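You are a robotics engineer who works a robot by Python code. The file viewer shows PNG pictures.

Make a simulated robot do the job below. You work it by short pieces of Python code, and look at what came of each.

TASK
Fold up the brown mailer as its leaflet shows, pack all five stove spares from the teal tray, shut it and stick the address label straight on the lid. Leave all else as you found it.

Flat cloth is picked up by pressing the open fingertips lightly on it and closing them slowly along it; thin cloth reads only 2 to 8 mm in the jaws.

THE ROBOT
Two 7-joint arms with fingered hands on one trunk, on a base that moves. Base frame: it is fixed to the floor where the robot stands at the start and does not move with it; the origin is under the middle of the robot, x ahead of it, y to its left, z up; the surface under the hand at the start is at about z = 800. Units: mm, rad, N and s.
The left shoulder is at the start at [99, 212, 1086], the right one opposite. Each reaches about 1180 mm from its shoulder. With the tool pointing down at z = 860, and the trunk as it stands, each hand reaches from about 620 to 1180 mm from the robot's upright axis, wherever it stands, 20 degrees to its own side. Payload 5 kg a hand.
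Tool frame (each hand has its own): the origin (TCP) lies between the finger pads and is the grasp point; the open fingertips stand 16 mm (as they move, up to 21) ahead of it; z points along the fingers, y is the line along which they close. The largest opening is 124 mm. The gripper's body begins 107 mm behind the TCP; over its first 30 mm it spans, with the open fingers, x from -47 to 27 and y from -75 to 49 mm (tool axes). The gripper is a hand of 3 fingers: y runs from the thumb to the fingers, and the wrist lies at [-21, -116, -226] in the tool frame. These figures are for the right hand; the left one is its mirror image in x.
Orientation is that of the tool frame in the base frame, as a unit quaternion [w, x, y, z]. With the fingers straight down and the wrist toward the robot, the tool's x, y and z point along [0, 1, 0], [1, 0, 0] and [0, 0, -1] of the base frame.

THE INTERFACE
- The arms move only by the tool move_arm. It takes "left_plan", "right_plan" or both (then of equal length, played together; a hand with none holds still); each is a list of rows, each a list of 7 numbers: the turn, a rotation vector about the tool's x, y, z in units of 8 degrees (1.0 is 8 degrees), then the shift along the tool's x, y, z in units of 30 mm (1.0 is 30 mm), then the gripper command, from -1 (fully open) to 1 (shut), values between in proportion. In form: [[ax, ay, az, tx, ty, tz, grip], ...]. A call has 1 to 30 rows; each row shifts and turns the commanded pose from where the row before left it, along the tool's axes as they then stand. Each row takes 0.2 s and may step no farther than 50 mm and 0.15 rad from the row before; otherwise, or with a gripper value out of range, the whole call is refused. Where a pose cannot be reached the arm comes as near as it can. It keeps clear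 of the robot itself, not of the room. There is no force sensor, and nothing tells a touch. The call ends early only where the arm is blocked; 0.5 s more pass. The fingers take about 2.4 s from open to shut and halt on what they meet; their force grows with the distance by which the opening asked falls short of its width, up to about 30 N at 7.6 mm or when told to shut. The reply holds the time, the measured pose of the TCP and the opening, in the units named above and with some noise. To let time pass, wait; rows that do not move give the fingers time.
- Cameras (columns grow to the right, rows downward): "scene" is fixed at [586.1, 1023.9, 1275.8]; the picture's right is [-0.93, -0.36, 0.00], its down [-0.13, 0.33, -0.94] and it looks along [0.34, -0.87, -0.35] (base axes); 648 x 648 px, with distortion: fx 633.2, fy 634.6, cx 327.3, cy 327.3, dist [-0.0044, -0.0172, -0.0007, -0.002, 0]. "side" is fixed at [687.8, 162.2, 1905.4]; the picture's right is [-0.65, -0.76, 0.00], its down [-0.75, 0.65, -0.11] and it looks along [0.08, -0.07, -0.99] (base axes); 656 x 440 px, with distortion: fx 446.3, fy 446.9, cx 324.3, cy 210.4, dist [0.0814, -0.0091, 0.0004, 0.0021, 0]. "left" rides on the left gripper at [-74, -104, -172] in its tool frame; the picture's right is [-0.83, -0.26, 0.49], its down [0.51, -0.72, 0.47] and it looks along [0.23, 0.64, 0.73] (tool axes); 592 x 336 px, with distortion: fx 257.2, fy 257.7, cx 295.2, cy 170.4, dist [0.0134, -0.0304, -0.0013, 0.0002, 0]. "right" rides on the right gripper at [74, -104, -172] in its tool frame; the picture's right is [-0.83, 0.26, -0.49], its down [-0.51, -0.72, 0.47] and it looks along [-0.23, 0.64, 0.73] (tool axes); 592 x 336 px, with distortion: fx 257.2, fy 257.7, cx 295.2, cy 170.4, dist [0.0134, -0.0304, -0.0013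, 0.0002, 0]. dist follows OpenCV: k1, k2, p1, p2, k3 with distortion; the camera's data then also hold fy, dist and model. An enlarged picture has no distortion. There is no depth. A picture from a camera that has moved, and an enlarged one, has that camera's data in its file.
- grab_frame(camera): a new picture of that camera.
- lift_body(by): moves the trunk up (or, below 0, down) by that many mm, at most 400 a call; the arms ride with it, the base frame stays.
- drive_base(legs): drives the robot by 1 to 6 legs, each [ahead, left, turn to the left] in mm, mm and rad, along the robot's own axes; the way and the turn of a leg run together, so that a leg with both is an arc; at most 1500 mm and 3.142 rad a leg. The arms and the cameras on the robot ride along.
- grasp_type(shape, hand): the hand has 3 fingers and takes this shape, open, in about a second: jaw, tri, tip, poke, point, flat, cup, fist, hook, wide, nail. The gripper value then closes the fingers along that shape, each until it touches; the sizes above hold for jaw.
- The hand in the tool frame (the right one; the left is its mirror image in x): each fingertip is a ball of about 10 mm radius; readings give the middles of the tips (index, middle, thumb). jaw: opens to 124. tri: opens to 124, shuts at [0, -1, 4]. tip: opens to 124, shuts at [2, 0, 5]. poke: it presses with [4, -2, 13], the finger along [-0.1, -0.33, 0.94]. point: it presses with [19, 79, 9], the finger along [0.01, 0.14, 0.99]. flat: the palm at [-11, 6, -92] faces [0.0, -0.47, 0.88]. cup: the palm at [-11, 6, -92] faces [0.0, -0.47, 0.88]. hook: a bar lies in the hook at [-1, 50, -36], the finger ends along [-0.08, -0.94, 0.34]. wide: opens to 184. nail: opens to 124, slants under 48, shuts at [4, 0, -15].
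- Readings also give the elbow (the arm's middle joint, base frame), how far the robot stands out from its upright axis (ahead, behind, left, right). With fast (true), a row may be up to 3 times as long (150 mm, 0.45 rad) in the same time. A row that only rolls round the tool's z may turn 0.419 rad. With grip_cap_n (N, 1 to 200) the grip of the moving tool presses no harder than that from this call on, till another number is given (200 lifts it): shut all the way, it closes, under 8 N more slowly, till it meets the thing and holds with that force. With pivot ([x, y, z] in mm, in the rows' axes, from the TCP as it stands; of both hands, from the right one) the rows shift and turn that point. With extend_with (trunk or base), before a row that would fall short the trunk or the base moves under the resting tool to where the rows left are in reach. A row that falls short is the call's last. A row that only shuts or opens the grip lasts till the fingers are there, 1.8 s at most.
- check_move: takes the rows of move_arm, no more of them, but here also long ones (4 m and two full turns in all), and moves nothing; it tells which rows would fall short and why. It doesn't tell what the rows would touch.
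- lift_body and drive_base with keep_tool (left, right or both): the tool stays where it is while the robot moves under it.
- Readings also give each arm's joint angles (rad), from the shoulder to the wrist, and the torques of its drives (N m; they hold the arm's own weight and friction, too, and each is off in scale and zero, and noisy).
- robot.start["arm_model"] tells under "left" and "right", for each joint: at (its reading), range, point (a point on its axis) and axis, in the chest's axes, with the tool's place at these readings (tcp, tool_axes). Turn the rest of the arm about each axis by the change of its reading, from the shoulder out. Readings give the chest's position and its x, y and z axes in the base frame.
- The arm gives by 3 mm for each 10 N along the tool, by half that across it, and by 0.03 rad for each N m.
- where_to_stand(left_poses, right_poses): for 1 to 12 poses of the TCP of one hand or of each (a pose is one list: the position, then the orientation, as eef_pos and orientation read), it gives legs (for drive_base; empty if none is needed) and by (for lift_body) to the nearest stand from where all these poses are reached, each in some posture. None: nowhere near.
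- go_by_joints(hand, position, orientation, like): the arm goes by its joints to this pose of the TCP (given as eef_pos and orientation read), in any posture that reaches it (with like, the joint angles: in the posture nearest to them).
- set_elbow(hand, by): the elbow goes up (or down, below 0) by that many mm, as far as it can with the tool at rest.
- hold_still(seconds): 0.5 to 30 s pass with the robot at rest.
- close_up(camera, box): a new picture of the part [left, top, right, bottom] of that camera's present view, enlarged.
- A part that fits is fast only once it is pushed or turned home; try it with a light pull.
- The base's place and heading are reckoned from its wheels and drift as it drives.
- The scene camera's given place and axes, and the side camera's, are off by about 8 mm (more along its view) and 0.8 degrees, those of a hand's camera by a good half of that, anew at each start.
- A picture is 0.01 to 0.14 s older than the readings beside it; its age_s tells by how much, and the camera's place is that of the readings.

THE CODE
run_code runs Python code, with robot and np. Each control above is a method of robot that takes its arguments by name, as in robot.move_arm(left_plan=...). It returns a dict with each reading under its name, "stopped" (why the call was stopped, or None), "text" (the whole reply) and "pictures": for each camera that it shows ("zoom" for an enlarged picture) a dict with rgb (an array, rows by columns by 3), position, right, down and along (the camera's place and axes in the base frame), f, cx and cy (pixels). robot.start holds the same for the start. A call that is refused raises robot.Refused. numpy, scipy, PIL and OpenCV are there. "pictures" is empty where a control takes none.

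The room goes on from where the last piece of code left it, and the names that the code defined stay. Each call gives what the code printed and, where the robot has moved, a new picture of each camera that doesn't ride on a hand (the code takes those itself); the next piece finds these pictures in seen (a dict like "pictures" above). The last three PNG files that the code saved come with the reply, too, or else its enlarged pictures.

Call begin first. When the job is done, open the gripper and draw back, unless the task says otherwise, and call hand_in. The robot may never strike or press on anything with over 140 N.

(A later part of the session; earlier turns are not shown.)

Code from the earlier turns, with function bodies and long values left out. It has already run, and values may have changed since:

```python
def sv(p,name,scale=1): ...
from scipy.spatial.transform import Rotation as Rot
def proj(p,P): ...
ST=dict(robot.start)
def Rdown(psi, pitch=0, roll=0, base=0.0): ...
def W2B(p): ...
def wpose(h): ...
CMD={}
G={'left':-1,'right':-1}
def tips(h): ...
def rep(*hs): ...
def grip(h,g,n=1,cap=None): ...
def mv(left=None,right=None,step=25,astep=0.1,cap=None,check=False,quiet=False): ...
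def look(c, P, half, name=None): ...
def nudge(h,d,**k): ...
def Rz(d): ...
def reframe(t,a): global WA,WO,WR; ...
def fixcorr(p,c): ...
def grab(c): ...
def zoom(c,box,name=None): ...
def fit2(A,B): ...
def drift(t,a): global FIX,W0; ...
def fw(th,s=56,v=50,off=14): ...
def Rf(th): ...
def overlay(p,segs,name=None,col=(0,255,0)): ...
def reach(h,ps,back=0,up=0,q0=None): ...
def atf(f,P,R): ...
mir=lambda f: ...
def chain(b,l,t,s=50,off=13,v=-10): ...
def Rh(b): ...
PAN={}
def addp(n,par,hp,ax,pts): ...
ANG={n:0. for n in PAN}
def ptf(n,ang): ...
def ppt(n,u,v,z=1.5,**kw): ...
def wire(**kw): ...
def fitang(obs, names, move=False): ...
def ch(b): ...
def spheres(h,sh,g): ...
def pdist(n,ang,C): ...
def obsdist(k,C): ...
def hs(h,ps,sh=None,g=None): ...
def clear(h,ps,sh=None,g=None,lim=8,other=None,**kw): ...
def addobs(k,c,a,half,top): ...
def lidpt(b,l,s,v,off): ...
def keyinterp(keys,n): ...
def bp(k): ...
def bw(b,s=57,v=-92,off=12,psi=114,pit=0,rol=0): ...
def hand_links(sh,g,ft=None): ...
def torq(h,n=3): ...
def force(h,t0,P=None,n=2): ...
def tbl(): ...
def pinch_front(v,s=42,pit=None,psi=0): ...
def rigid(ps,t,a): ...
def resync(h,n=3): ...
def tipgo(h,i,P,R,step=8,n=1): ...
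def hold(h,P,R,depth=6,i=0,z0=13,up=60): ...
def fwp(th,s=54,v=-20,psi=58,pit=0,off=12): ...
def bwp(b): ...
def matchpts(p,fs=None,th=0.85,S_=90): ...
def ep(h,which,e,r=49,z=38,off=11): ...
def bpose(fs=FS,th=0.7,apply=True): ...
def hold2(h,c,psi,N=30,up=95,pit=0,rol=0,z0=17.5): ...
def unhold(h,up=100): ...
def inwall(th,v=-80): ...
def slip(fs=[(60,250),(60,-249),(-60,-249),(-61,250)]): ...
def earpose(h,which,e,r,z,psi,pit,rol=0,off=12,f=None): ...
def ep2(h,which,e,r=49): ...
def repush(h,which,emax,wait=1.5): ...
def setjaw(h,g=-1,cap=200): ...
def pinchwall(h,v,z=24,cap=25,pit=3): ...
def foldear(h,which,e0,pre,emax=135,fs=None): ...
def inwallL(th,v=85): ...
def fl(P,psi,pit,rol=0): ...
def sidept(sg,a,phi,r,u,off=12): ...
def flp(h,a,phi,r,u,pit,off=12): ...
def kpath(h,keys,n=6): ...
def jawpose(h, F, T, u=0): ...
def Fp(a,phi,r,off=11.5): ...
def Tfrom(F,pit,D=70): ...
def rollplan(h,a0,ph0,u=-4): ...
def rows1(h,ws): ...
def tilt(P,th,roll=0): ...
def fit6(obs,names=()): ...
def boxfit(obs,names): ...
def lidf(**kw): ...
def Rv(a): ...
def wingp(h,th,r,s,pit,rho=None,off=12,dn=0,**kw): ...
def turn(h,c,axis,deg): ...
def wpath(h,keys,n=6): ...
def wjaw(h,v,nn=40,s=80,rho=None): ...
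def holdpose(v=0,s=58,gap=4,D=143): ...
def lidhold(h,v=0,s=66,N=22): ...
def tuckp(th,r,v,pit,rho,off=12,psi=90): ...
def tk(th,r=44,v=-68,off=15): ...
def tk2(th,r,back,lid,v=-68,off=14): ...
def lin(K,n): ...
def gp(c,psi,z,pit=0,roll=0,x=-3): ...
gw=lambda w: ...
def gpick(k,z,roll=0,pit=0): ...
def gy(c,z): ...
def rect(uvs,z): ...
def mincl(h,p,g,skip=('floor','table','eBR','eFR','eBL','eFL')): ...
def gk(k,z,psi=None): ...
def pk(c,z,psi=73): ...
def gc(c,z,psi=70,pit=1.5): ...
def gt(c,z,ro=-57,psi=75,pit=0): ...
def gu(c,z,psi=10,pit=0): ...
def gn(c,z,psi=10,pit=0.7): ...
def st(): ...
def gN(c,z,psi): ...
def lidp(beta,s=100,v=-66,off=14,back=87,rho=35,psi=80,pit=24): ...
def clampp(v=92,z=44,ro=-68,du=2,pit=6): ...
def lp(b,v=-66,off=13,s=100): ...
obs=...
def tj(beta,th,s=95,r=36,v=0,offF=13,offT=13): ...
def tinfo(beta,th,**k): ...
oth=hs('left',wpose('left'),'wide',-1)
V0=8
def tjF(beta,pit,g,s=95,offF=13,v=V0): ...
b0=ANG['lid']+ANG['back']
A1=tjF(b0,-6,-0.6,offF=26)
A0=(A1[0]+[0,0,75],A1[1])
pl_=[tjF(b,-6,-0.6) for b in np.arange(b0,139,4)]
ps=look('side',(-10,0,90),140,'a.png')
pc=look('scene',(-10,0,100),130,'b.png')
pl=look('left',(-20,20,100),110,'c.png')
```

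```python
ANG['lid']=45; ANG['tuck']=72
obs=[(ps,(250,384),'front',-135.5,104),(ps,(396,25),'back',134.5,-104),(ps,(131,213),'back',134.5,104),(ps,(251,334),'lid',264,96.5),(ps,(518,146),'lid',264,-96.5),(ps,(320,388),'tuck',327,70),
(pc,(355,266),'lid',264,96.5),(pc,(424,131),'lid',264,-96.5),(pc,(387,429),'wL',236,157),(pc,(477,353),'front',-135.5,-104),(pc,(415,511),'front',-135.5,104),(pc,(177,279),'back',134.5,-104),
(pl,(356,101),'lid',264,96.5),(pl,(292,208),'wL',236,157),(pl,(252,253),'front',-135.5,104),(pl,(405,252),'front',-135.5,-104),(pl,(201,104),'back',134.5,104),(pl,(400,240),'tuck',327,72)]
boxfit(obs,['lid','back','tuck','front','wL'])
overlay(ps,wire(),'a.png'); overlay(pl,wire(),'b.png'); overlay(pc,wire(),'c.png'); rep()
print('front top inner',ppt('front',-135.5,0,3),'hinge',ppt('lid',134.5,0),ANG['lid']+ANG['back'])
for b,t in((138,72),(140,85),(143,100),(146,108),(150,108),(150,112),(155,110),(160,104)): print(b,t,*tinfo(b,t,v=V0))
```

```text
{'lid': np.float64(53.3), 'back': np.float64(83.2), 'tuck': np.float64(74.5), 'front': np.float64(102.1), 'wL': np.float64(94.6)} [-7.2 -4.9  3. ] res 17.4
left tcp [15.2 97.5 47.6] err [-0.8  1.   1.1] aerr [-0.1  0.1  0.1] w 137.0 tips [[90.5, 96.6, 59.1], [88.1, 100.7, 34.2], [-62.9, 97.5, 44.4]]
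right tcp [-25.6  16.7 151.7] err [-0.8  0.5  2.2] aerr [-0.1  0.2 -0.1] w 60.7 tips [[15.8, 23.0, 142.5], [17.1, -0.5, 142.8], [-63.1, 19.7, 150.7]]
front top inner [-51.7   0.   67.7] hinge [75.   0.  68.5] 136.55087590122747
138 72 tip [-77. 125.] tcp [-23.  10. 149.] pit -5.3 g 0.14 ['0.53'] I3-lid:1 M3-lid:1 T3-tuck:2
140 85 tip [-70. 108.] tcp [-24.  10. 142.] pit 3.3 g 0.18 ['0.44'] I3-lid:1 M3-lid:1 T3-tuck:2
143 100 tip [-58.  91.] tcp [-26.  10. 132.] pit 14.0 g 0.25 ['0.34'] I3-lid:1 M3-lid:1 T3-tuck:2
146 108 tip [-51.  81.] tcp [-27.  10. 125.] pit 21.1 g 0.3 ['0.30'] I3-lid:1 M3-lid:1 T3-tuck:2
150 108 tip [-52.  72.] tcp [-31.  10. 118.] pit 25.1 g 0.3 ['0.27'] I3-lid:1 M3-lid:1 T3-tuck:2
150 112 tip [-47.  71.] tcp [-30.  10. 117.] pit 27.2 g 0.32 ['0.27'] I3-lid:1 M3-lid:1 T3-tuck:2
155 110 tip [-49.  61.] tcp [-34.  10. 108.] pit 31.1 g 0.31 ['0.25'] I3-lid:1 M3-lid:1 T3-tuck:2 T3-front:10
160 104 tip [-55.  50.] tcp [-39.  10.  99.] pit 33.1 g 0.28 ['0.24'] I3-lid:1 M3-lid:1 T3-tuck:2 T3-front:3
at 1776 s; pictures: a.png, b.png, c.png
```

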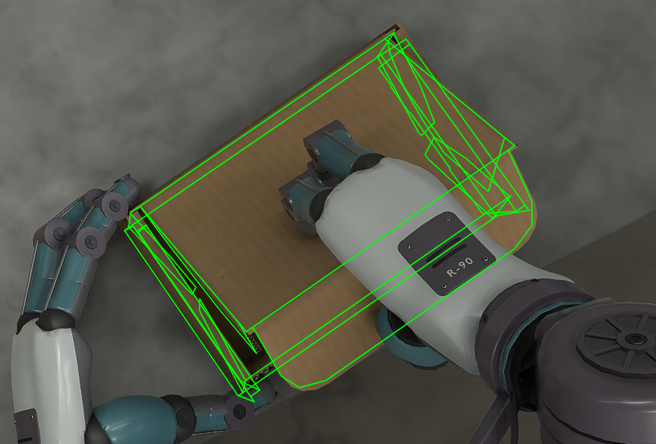

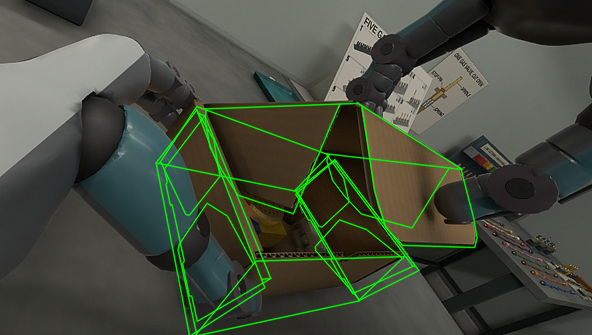

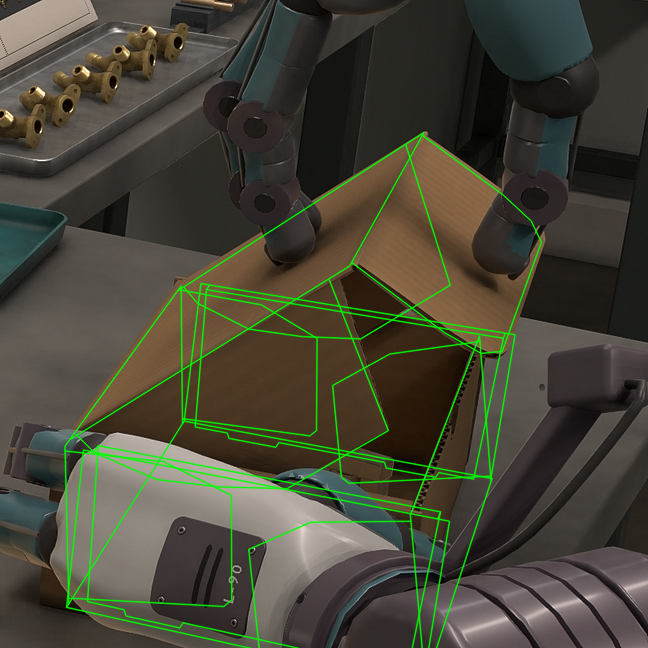

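```python
ANG.update(back=92,front=93,lid=45)
obs2=obs+[(pc,(41,604),'sL',67,108),(pc,(485,358),'sR',-67,-176),(pl,(183,308),'sL',-67,108),(pl,(357,283),'front',-67.5,-104),(ps,(245,390),'sL',-67,176),(ps,(125,219),'sL',67,176)]
x=fit6(obs2,('lid','tuck','wL','back','front'))
Q=Rot.from_rotvec(np.radians(x[3:6])).as_matrix(); kw=dict(zip(('lid','tuck','wL','back','front'),x[6:]))
for p,uv,n,u,v in obs2: print(n,u,v,(proj(p,W2B(Q@ppt(n,u,v,**kw)+x[:3]))-uv).round(0),end='; ')
segs=[[Q@np.array(q)+x[:3] for q in s] for s in wire(**kw)]
overlay(ps,segs,'a.png'); overlay(pl,segs,'b.png'); overlay(pc,segs,'c.png')
```

```text
[11.7  1.7 -1.3  0.8 -2.4  0.1 45.6 74.8 93.4 89.8 94.4] res 14.8
front -135.5 104 [-5. -3.]; back 134.5 -104 [-5.  6.]; back 134.5 104 [-2. -1.]; lid 264 96.5 [-3. -2.]; lid 264 -96.5 [-4. -1.]; tuck 327 70 [ 6. -8.]; lid 264 96.5 [-3. -4.]; lid 264 -96.5 [-0.  4.]; wL 236 157 [-0.  0.]; front -135.5 -104 [ 0. -8.]; front -135.5 104 [-5.  7.]; back 134.5 -104 [0. 6.]; lid 264 96.5 [5. 1.]; wL 236 157 [0. 4.]; front -135.5 104 [2. 9.]; front -135.5 -104 [-5.  6.]; back 134.5 104 [-4. -2.]; tuck 327 72 [0. 5.]; sL 67 108 [-3. -9.]; sR -67 -176 [  5. -15.]; sL -67 108 [-2.  8.]; front -67.5 -104 [-12.   7.]; sL -67 176 [-0.  0.]; sL 67 176 [-0. -4.];
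at 1776 s; pictures: a.png, b.png, c.png
```

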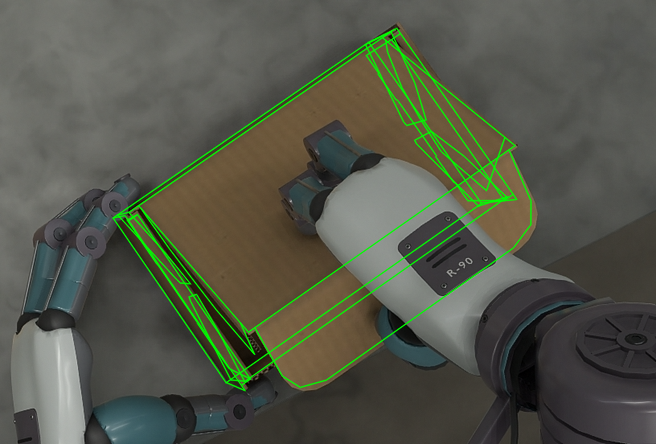

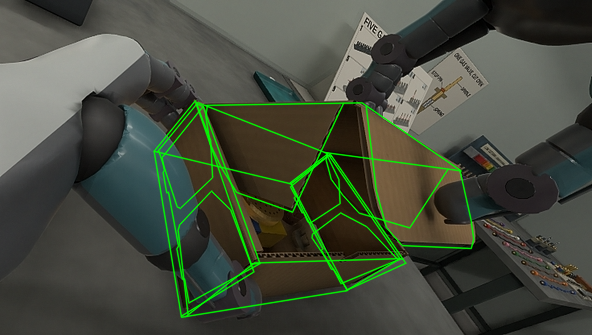

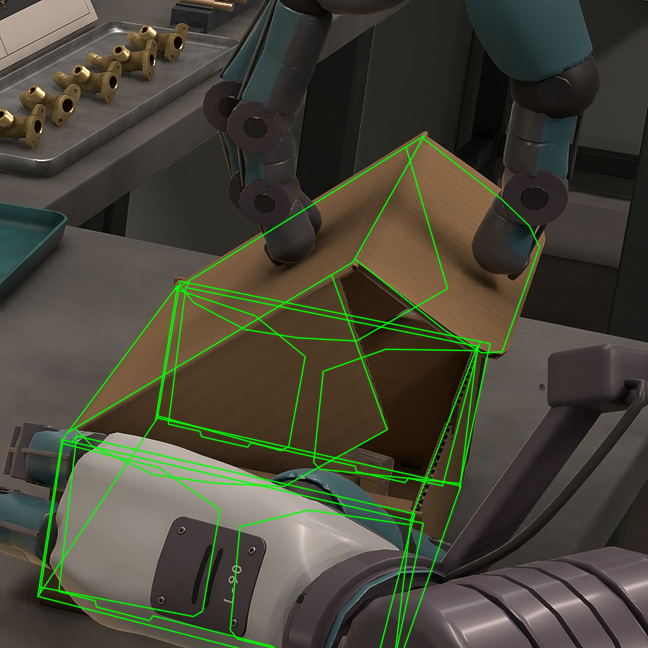

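```python
reframe((9.3,1.0),0.1); ANG.update(back=92,front=93.5,lid=45.3,tuck=74,wL=95)
grip('left',-0.58,3,cap=200); rep('left'); print(ST['left_fingertips'])
ps2=look('side',(-10,0,90),140); overlay(ps2,wire(),'a.png'); pc2=look('scene',(-10,0,100),130); overlay(pc2,wire(),'b.png'); pl2=look('left',(-20,20,100),110); overlay(pl2,wire(),'c.png')
```

```text
left tcp [ 6.  96.7 47.5] err [-0.8  1.2  1. ] aerr [ 0.  -0.1 -0. ] w 145.3 tips [[87.1, 98.8, 60.4], [88.0, 106.4, 37.7], [-77.3, 99.0, 46.4]]
[[-8.8, 81.5, -3.7], [15.1, 81.7, -2.2], [-0.5, -83.2, -4.9]]
at 1780 s; pictures: scene, side, a.png, b.png, c.png
```

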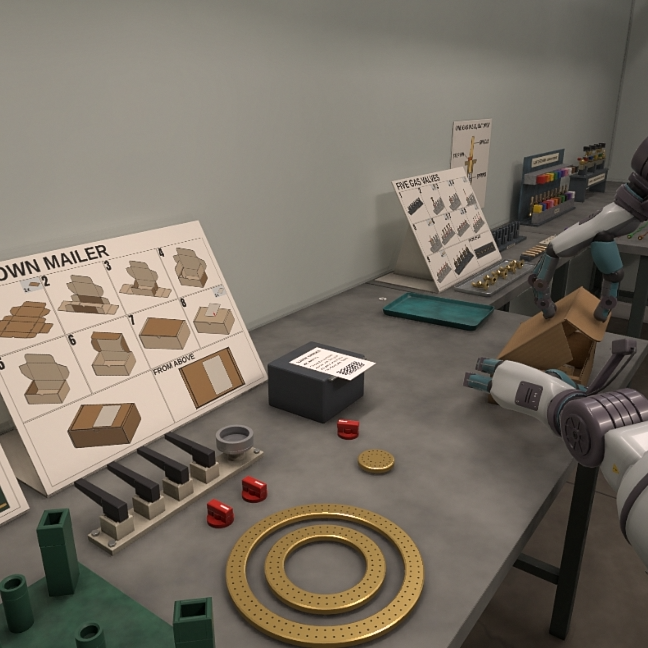

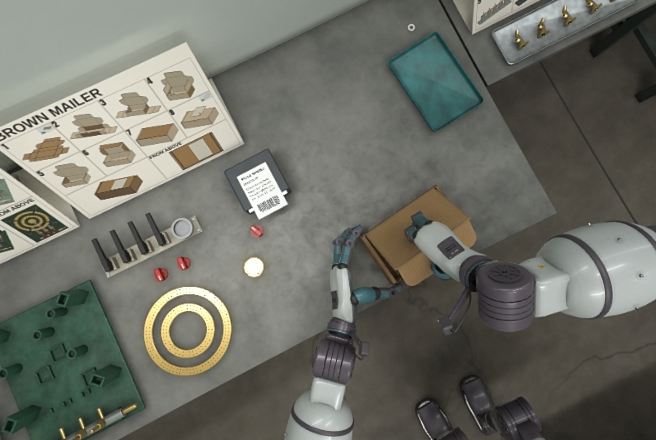

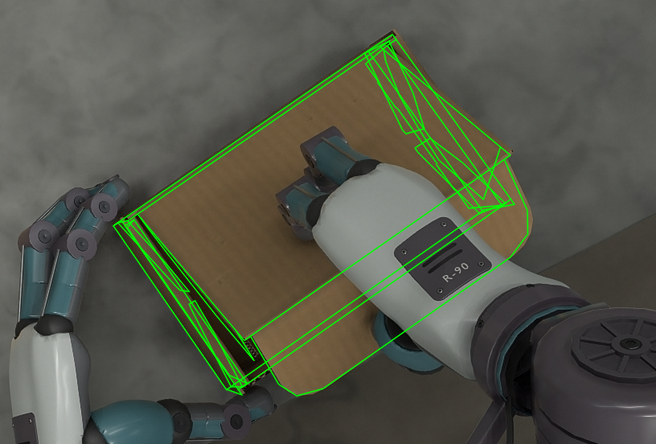

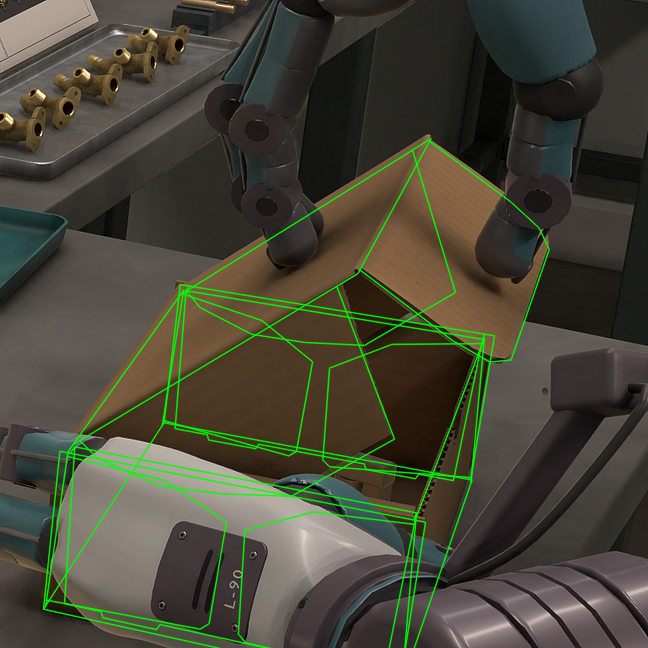

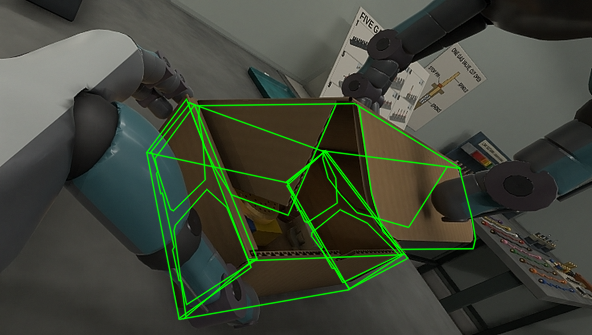

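```python
nudge('left',(-5,-3,0),step=3)
rep('right'); print(G,CMD['right'][0])
KK=[(138,76),(139,84),(140,92)]
mv(right=[tj(b,t,r=38,v=V0+8) for b,t in KK],step=2.5,astep=0.04); grip('right',G['right'],2); rep('right'); print(G)
kw=dict(lid=140-ANG['back'],tuck=92)
pc2=look('scene',(-20,0,100),120); overlay(pc2,wire(**kw),'a.png'); pl2=look('left',(-30,20,100),100); overlay(pl2,wire(**kw),'b.png')
```

```text
left tcp [ 1.8 92.4 46.8] err [-0.1 -0.1  0.3] aerr [0.1 0.1 0.1] w 145.5 tips [[82.7, 94.1, 59.1], [84.4, 100.2, 37.2], [-81.5, 94.6, 45.9]]
right tcp [-34.8  15.9 151.7] err [-0.8  0.6  2.2] aerr [-0.1  0.2 -0.1] w 60.0 tips [[5.0, 22.1, 143.3], [5.8, -2.9, 142.8], [-71.9, 19.3, 151.7]]
{'left': -0.58, 'right': 0.14285776222869395} [-34.   15.3 149.5]
right tcp [-34.5  20.3 140.2] err [0.1 2.3 0.8] aerr [-0.   0.   0.1] w 50.2 tips [[0.8, 28.5, 140.5], [1.1, 4.7, 140.0], [-70.0, 19.8, 131.9]]
right tcp [-34.4  20.2 140.2] err [0.2 2.2 0.8] aerr [0.  0.1 0.3] w 50.1 tips [[0.8, 28.5, 140.5], [1.2, 4.7, 139.9], [-69.9, 19.6, 131.9]]
{'left': -0.58, 'right': 0.19175095378727838}
at 1785 s; pictures: scene, side, a.png, b.png
```

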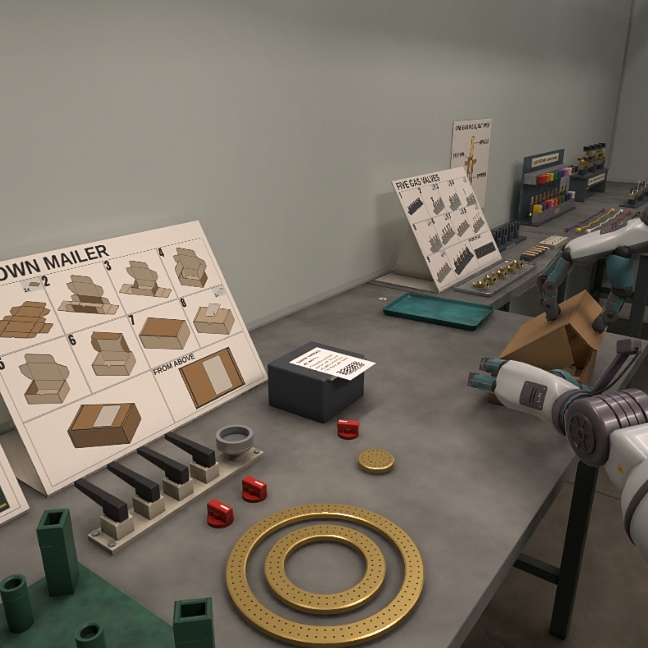

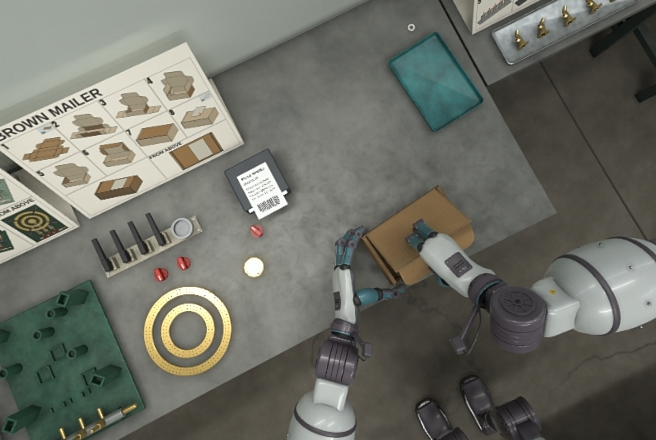

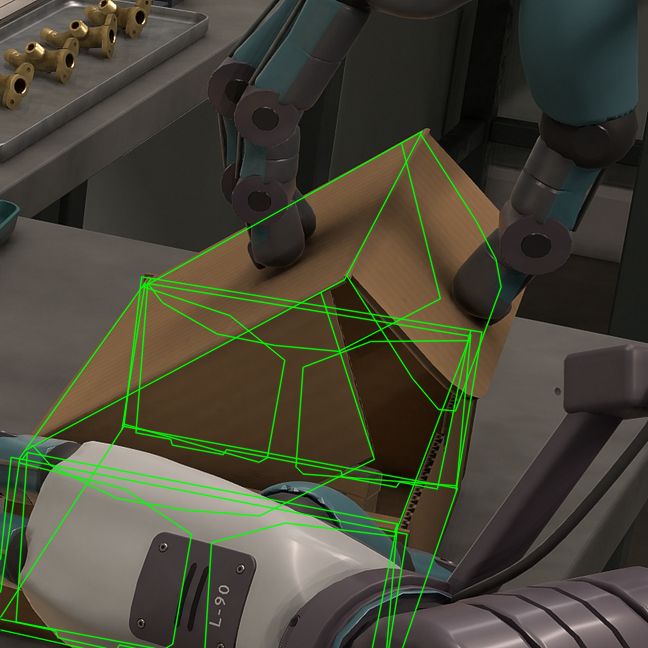

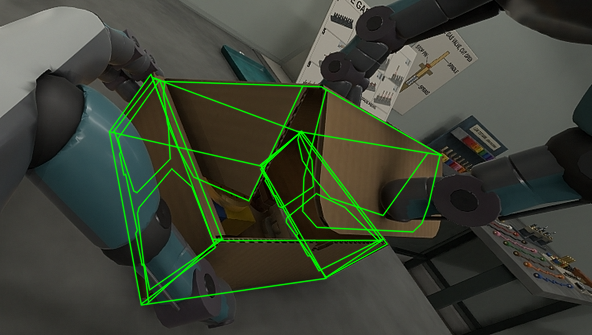

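```python
KK=[(141,98),(142,104),(143,110)]
mv(right=[tj(b,t,r=38,v=V0+8) for b,t in KK],step=2.5,astep=0.04); grip('right',G['right'],1); rep('right'); print(G)
kw=dict(lid=143-ANG['back'],tuck=100)
pc2=look('scene',(-30,0,90),100,'a.png'); pl2=look('left',(-40,20,90),90,'b.png'); overlay(pc2,wire(**kw),'c.png')
```

```text
right tcp [-35.   19.7 131.9] err [-0.6  1.7  2.4] aerr [-0.1 -0.1 -0. ] w 41.3 tips [[-7.1, 27.5, 137.4], [-6.5, 4.0, 137.7], [-63.8, 19.0, 117.7]]
right tcp [-35.1  19.6 131.6] err [-0.8  1.6  2.1] aerr [-0.  -0.1 -0.2] w 41.3 tips [[-6.2, 28.4, 137.1], [-5.2, 4.1, 137.0], [-63.9, 19.6, 116.3]]
{'left': -0.58, 'right': 0.2911682240230024}
at 1787 s; pictures: scene, side, a.png, b.png, c.png
```

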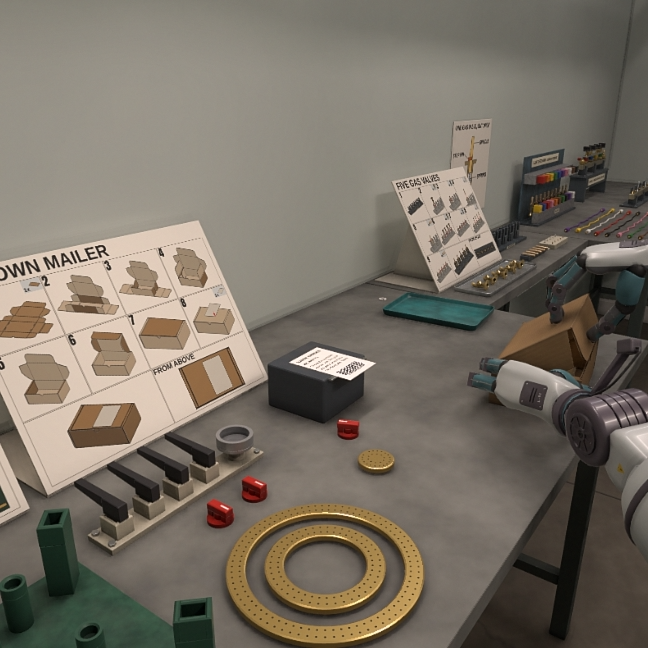

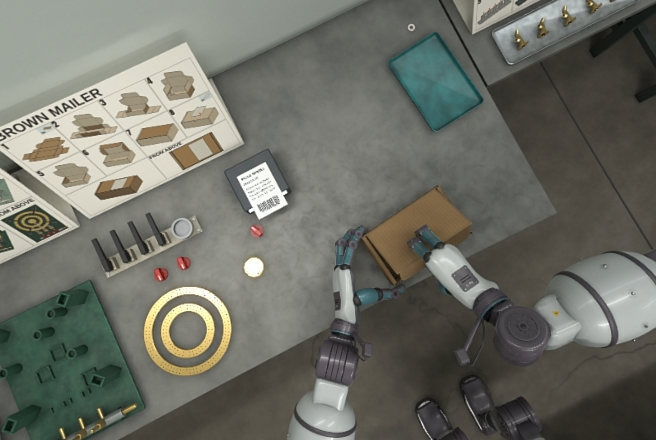

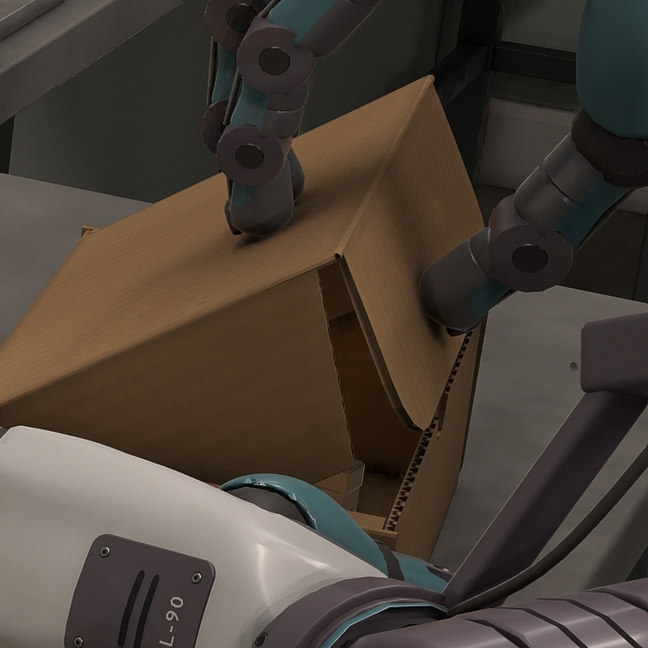

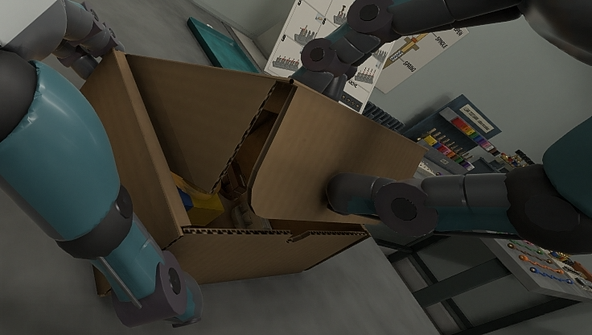

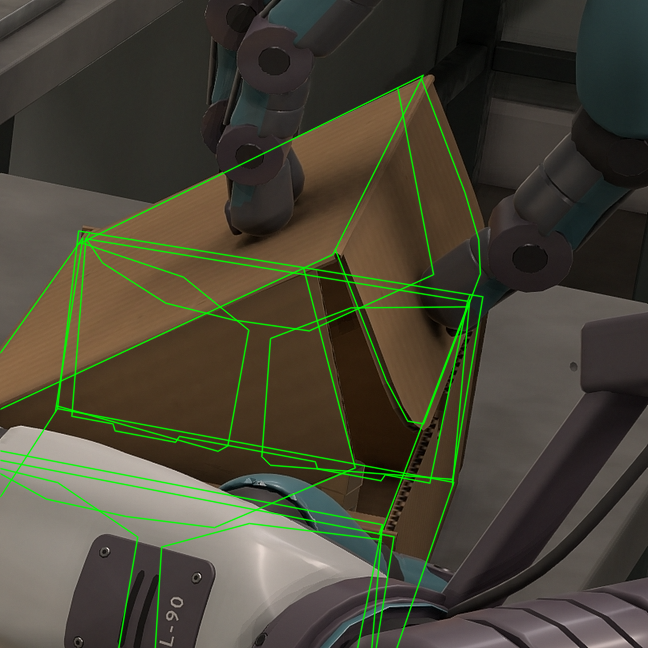

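```python
import inspect
p1=look('scene',(-20,0,80),130,'a.png'); p2=grab('left'); sv(p2,'b.png'); p3=look('side',(0,0,80),170,'c.png')
rep('left','right'); print(tips('right'),tips('left'))
```

```text
left tcp [ 1.6 92.4 47.2] err [-0.3 -0.1  0.7] aerr [0.1 0.1 0.1] w 143.7 tips [[84.5, 92.7, 59.1], [84.2, 100.2, 37.6], [-81.7, 94.6, 46.3]]
right tcp [-35.1  19.6 131.6] err [-0.8  1.6  2.1] aerr [-0.  -0.1 -0.2] w 41.3 tips [[-6.2, 28.4, 137.1], [-5.2, 4.1, 137.0], [-63.9, 19.6, 116.3]]
[[ -6.2  28.4 137.1]
 [ -5.2   4.1 137. ]
 [-63.9  19.6 116.3]] [[ 84.5  92.7  59.1]
 [ 84.2 100.2  37.6]
 [-81.7  94.6  46.3]]
at 1787 s; pictures: a.png, b.png, c.png
```

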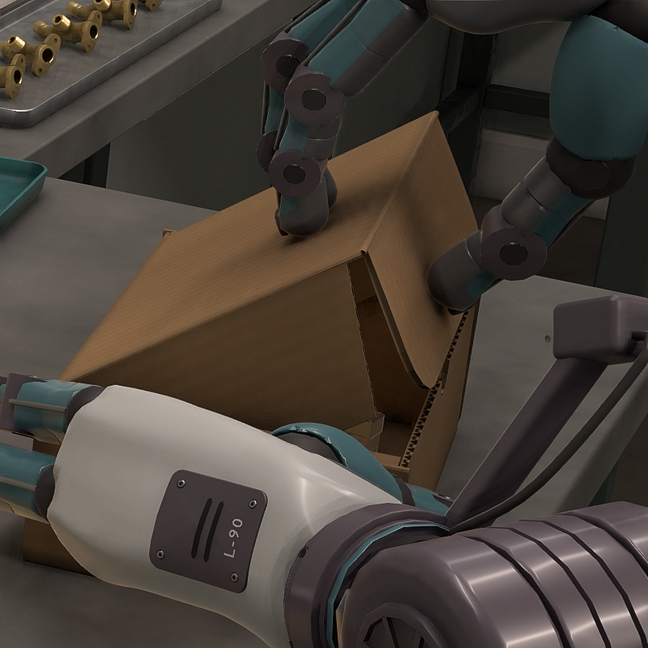

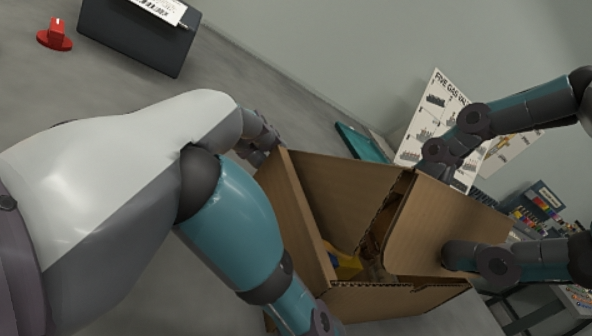

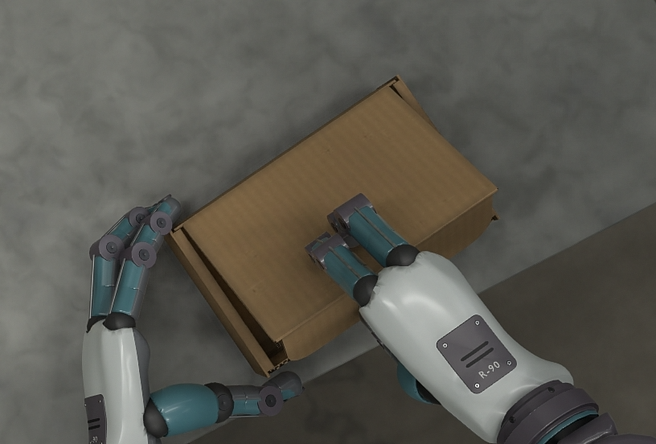

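```python
oth=hs('left',CMD['left'],'wide',G['left'])
print(V0)
for b,t in [(143,110),(143,116),(144,121),(146,122),(148,121),(151,119),(154,117),(156,115)]:
    print(b,t,tinfo(b,t,r=38,v=V0+8))
for b,t in [(143,100),(143,105),(144,110),(146,110),(148,110),(148,112),(151,110),(154,108),(156,105),(160,100),(165,97),(170,95)]:
    print(b,t,ppt('tuck',327,0,0,lid=b-ANG['back'],tuck=t).round(1))
print(ppt('front',-67-68,0,0),PAN['front'][3])
```

```text
8
143 110 ('tip', array([-59.,  87.]), 'tcp', array([-34.,  18., 129.]), 'pit', np.float64(20.6), 'g', 0.29, ['0.31'], 'I3-lid:1 M3-lid:1 T3-tuck:2')
143 116 ('tip', array([-52.,  85.]), 'tcp', array([-33.,  18., 128.]), 'pit', np.float64(23.8), 'g', 0.33, ['0.29'], 'I3-lid:1 M3-lid:1 T3-tuck:2')
144 121 ('tip', array([-47.,  82.]), 'tcp', array([-32.,  18., 126.]), 'pit', np.float64(27.5), 'g', 0.36, ['0.28'], 'I3-lid:1 M3-lid:1 T3-tuck:2')
146 122 ('tip', array([-46.,  78.]), 'tcp', array([-34.,  18., 122.]), 'pit', np.float64(30.0), 'g', 0.37, ['0.27'], 'I3-lid:1 M3-lid:1 T3-tuck:2')
148 121 ('tip', array([-48.,  75.]), 'tcp', array([-36.,  18., 119.]), 'pit', np.float64(31.5), 'g', 0.36, ['0.26'], 'I3-lid:1 M3-lid:1 T3-tuck:2')
151 119 ('tip', array([-50.,  69.]), 'tcp', array([-39.,  18., 114.]), 'pit', np.float64(33.4), 'g', 0.35, ['0.25'], 'I3-lid:1 M3-lid:1 T3-tuck:2')
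154 117 ('tip', array([-52.,  63.]), 'tcp', array([-42.,  18., 108.]), 'pit', np.float64(35.3), 'g', 0.34, ['0.25'], 'I3-lid:1 M3-lid:1 T3-tuck:2 T3-front:7')
156 115 ('tip', array([-54.,  59.]), 'tcp', array([-44.,  18., 105.]), 'pit', np.float64(36.3), 'g', 0.32, ['0.25'], 'I3-lid:1 M3-lid:1 T3-tuck:2 T3-front:3')
143 100 [-68.7   0.   91.4]
143 105 [-63.8   0.   89. ]
144 110 [-58.9   0.   84.9]
146 110 [-59.4   0.   80.6]
148 110 [-59.7   0.   76.3]
148 112 [-57.6   0.   75.8]
151 110 [-60.    0.   69.8]
154 108 [-62.    0.   63.5]
156 105 [-65.    0.   59.6]
160 100 [-69.5   0.   51.5]
165 97 [-70.7   0.   40.3]
170 95 [-69.9   0.   28.8]
[-64.9   0.   69. ] [[ -67.5  104.     1.5]
 [-135.5  104.     1.5]
 [-135.5 -104.     1.5]
 [ -67.5 -104.     1.5]]
at 1787 s; pictures: none, as the robot has not moved
```

```python
vv=V0+8
mv(right=[tj(143,114,r=38,v=vv),tj(144,118,r=38,v=vv),tj(145,122,r=38,v=vv)],step=3,astep=0.03)
p1=look('scene',(-40,0,80),100,'a.png'); p2=look('left',(-55,40,80),75,'b.png'); p3=look('side',(-30,0,80),130,'c.png')
```

```text
right tcp [-35.2  19.7 126.4] err [-2.   1.7  2.6] aerr [-0.   0.1  0. ] w 39.3 tips [[-10.1, 28.6, 136.5], [-8.1, 3.1, 134.9], [-59.1, 20.0, 110.3]]
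at 1789 s; pictures: scene, side, a.png, b.png, c.png
```

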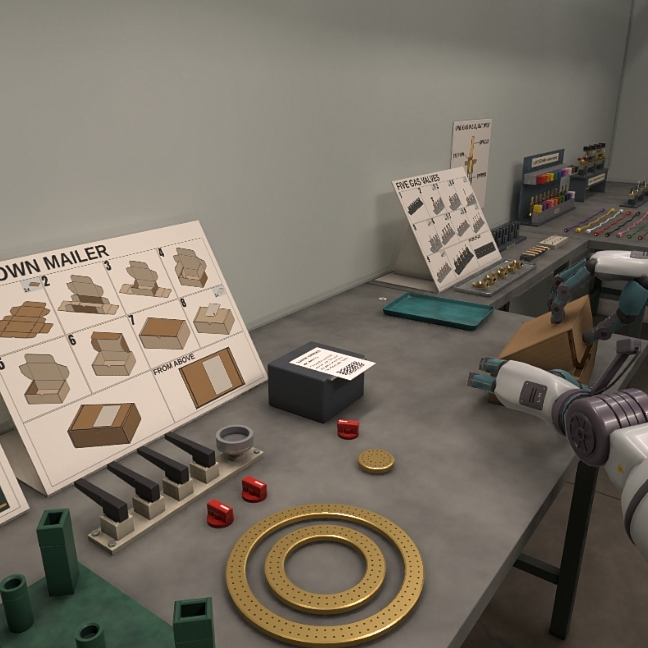

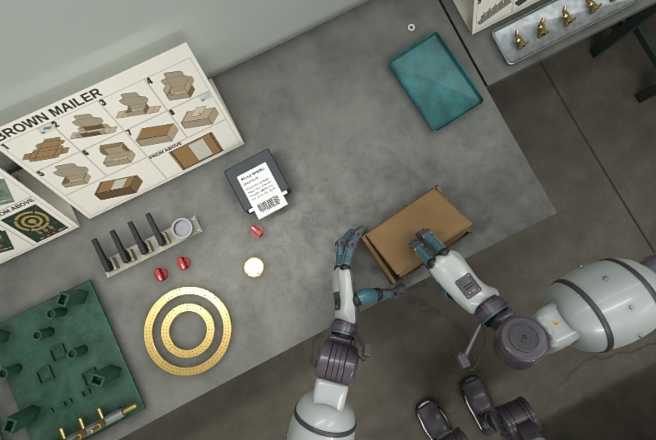

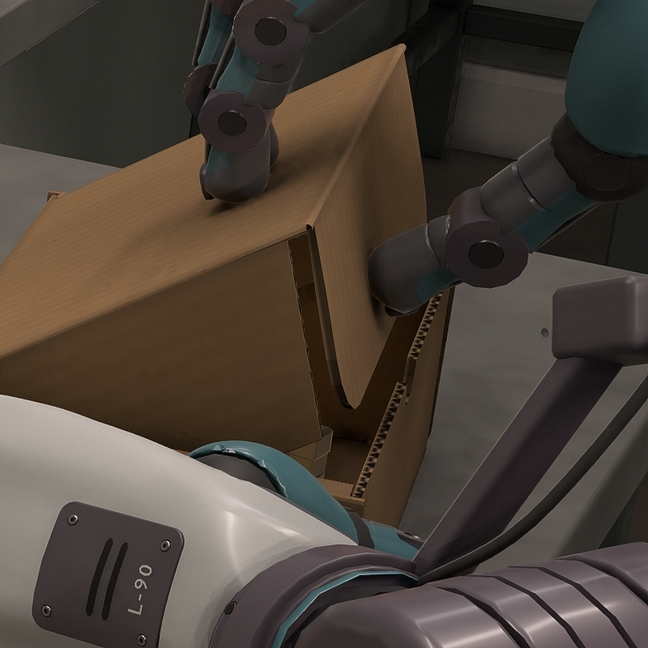

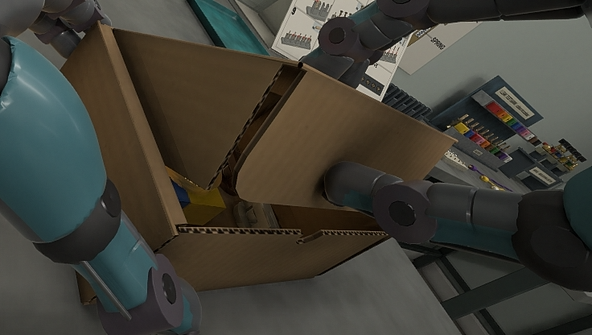

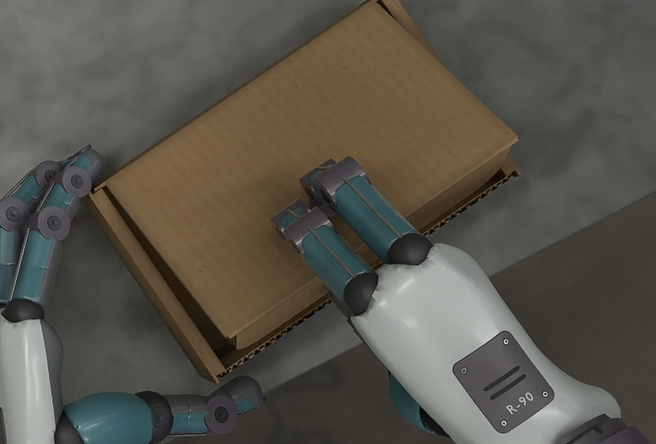

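```python
mv(right=[tj(148,122,r=38,v=vv),tj(151,121,r=38,v=vv),tj(153,120,r=37,v=vv)],step=3,astep=0.03)
p1=look('scene',(-40,0,80),100,'a.png'); p2=look('left',(-55,40,80),75,'b.png'); p3=look('side',(-30,0,80),130,'c.png')
```

```text
right tcp [-42.6  19.2 113.1] err [-2.1  1.2  2.7] aerr [0.  0.3 0.1] w 39.3 tips [[-16.7, 28.8, 125.1], [-15.6, 3.5, 125.4], [-66.7, 19.3, 93.0]]
at 1791 s; pictures: scene, side, a.png, b.png, c.png
```

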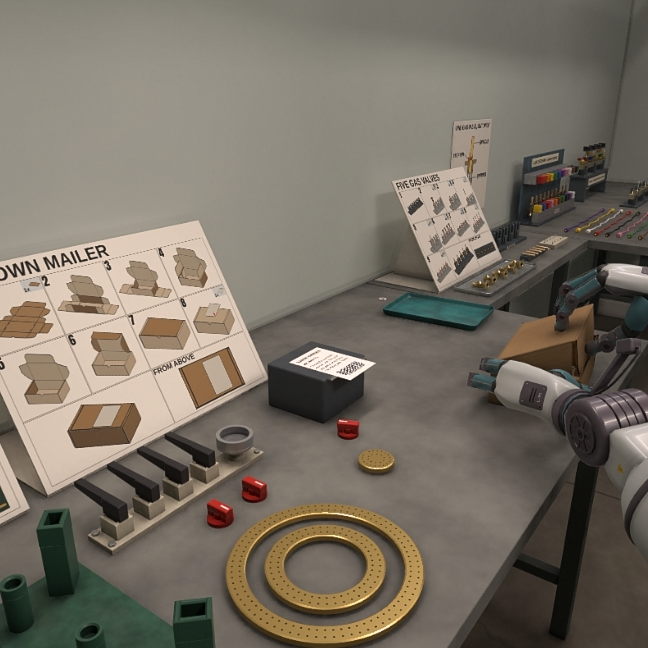

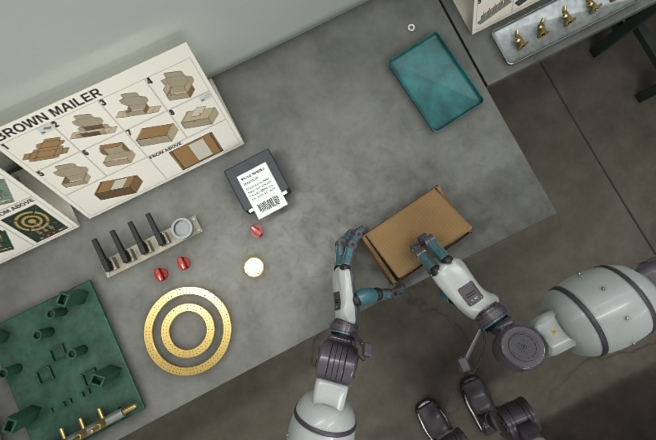

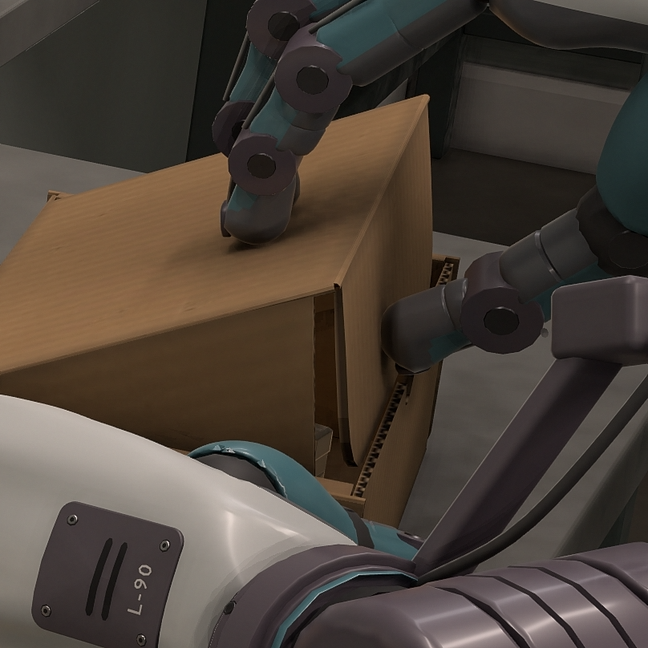

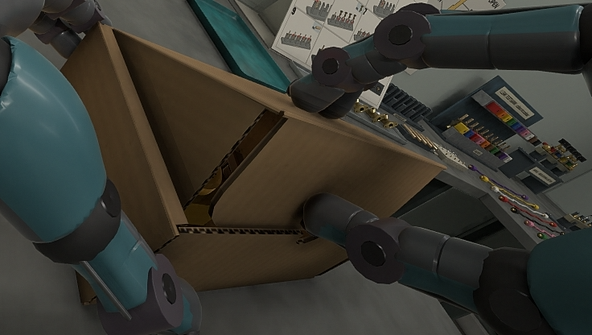

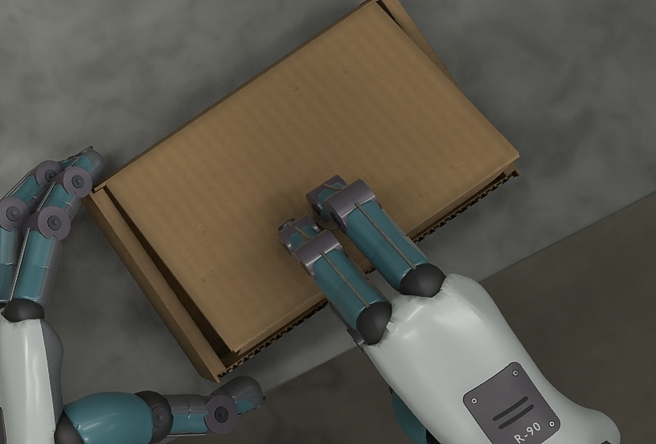

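```python
for b,t,r in [(155,119,36),(157,117,35),(158,116,34)]: print(b,t,tinfo(b,t,r=r,v=vv))
mv(right=[tj(155,119,r=36,v=vv),tj(157,117,r=35,v=vv)],step=3,astep=0.03)
p1=look('scene',(-40,0,80),100,'a.png'); p2=look('left',(-55,40,80),75,'b.png'); p3=look('side',(-30,0,80),130,'c.png')
```

```text
155 119 ('tip', array([-50.,  61.]), 'tcp', array([-42.,  18., 107.]), 'pit', np.float64(35.8), 'g', 0.37, ['0.25'], 'I3-lid:1 M3-lid:1 T3-tuck:2 T3-front:6')
157 117 ('tip', array([-52.,  57.]), 'tcp', array([-44.,  18., 104.]), 'pit', np.float64(35.9), 'g', 0.36, ['0.25'], 'I3-lid:1 M3-lid:1 T3-tuck:2 T3-front:3')
158 116 ('tip', array([-53.,  55.]), 'tcp', array([-45.,  18., 103.]), 'pit', np.float64(35.6), 'g', 0.37, ['0.25'], 'I3-lid:1 M3-lid:1 T3-front:2 T3-tuck:2')
right tcp [-44.5  19.2 105.6] err [-0.6  1.2  1.2] aerr [-0.1  0.2  0.1] w 40.6 tips [[-17.9, 28.7, 118.6], [-17.3, 2.5, 118.9], [-68.3, 19.3, 85.2]]
at 1792 s; pictures: scene, side, a.png, b.png, c.png
```

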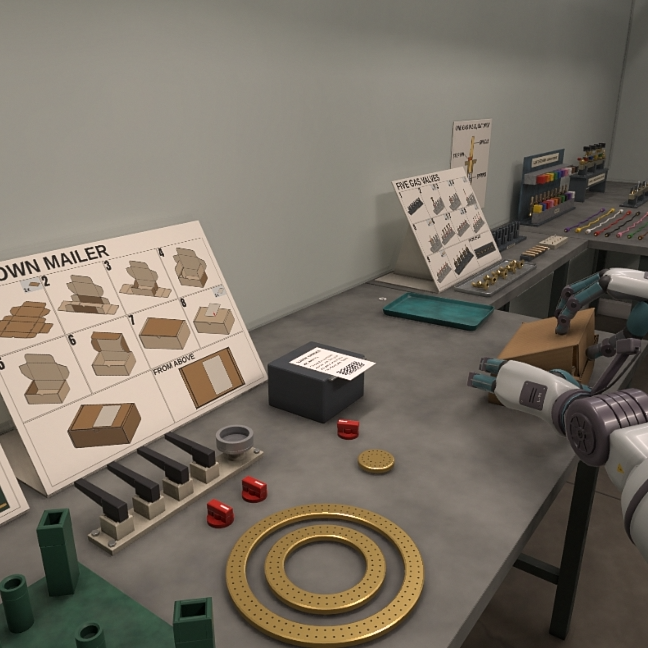

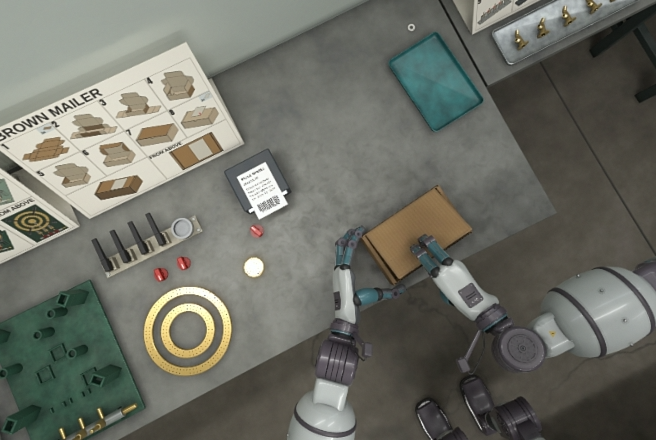

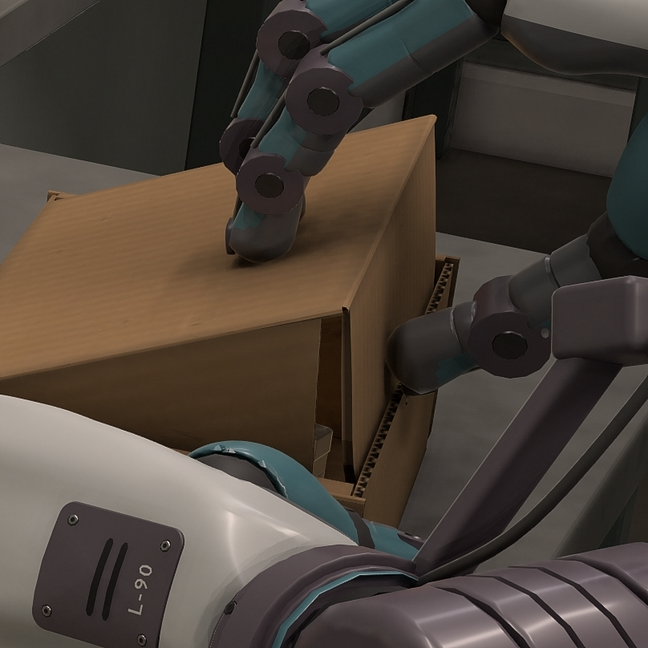

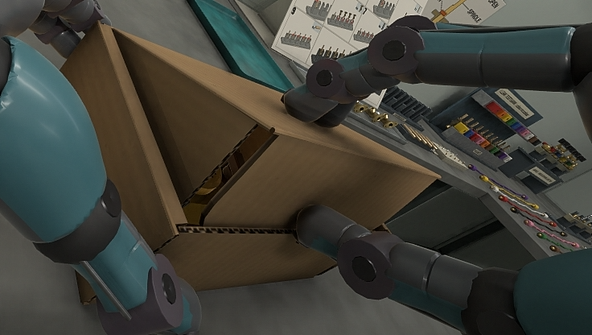

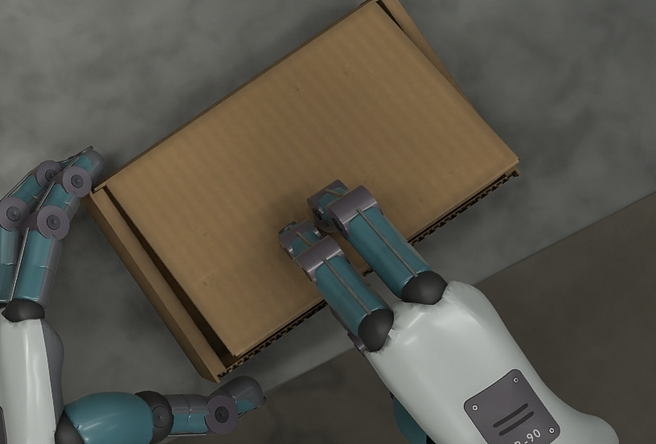

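```python
seq=[(157.5,31,0.32),(158.5,26,0.26),(160,21,0.18),(163,16,0.1),(166,12,0.05)]
for b,p,g in seq:
    P=tjF(b,p,g,v=vv); print(b,P[0].round(),(P[0]+P[1]@[0,-(40.5-31*g),4]).round(),reach('right',[P])[0],clear('right',P,'jaw',g,lim=10,other=oth,lid=b-ANG['back'],tuck=100))
mv(right=[tjF(b,p,g,v=vv) for b,p,g in seq[:4]],step=3,astep=0.03)
p1=look('scene',(-40,0,80),100,'a.png'); p2=look('left',(-55,40,80),75,'b.png'); p3=look('side',(-30,0,80),130,'c.png')
```

```text
157.5 [-47.  19. 106.] [-71.  19.  87.] ['0.25'] T3-tuck:-3 I3-lid:1 M3-lid:1 T3-front:7
158.5 [-50.  19. 106.] [-78.  19.  88.] ['0.26'] I3-lid:1 M3-lid:1 T3-tuck:4
160 [-55.  19. 106.] [-86.  19.  89.] ['0.27'] I3-lid:1 M3-lid:1
163 [-60.  19. 103.] [-95.  19.  89.] ['0.29'] I3-lid:2 M3-lid:2
166 [-63.  19. 101.] [-101.   19.   89.] ['0.31'] I3-lid:2 M3-lid:2
right tcp [-60.6  21.  105. ] err [-0.9  1.5  1.5] aerr [-0.1 -0.1  0.2] w 56.5 tips [[-23.6, 30.8, 110.2], [-21.8, 4.7, 110.7], [-97.1, 21.1, 92.0]]
at 1795 s; pictures: scene, side, a.png, b.png, c.png
```

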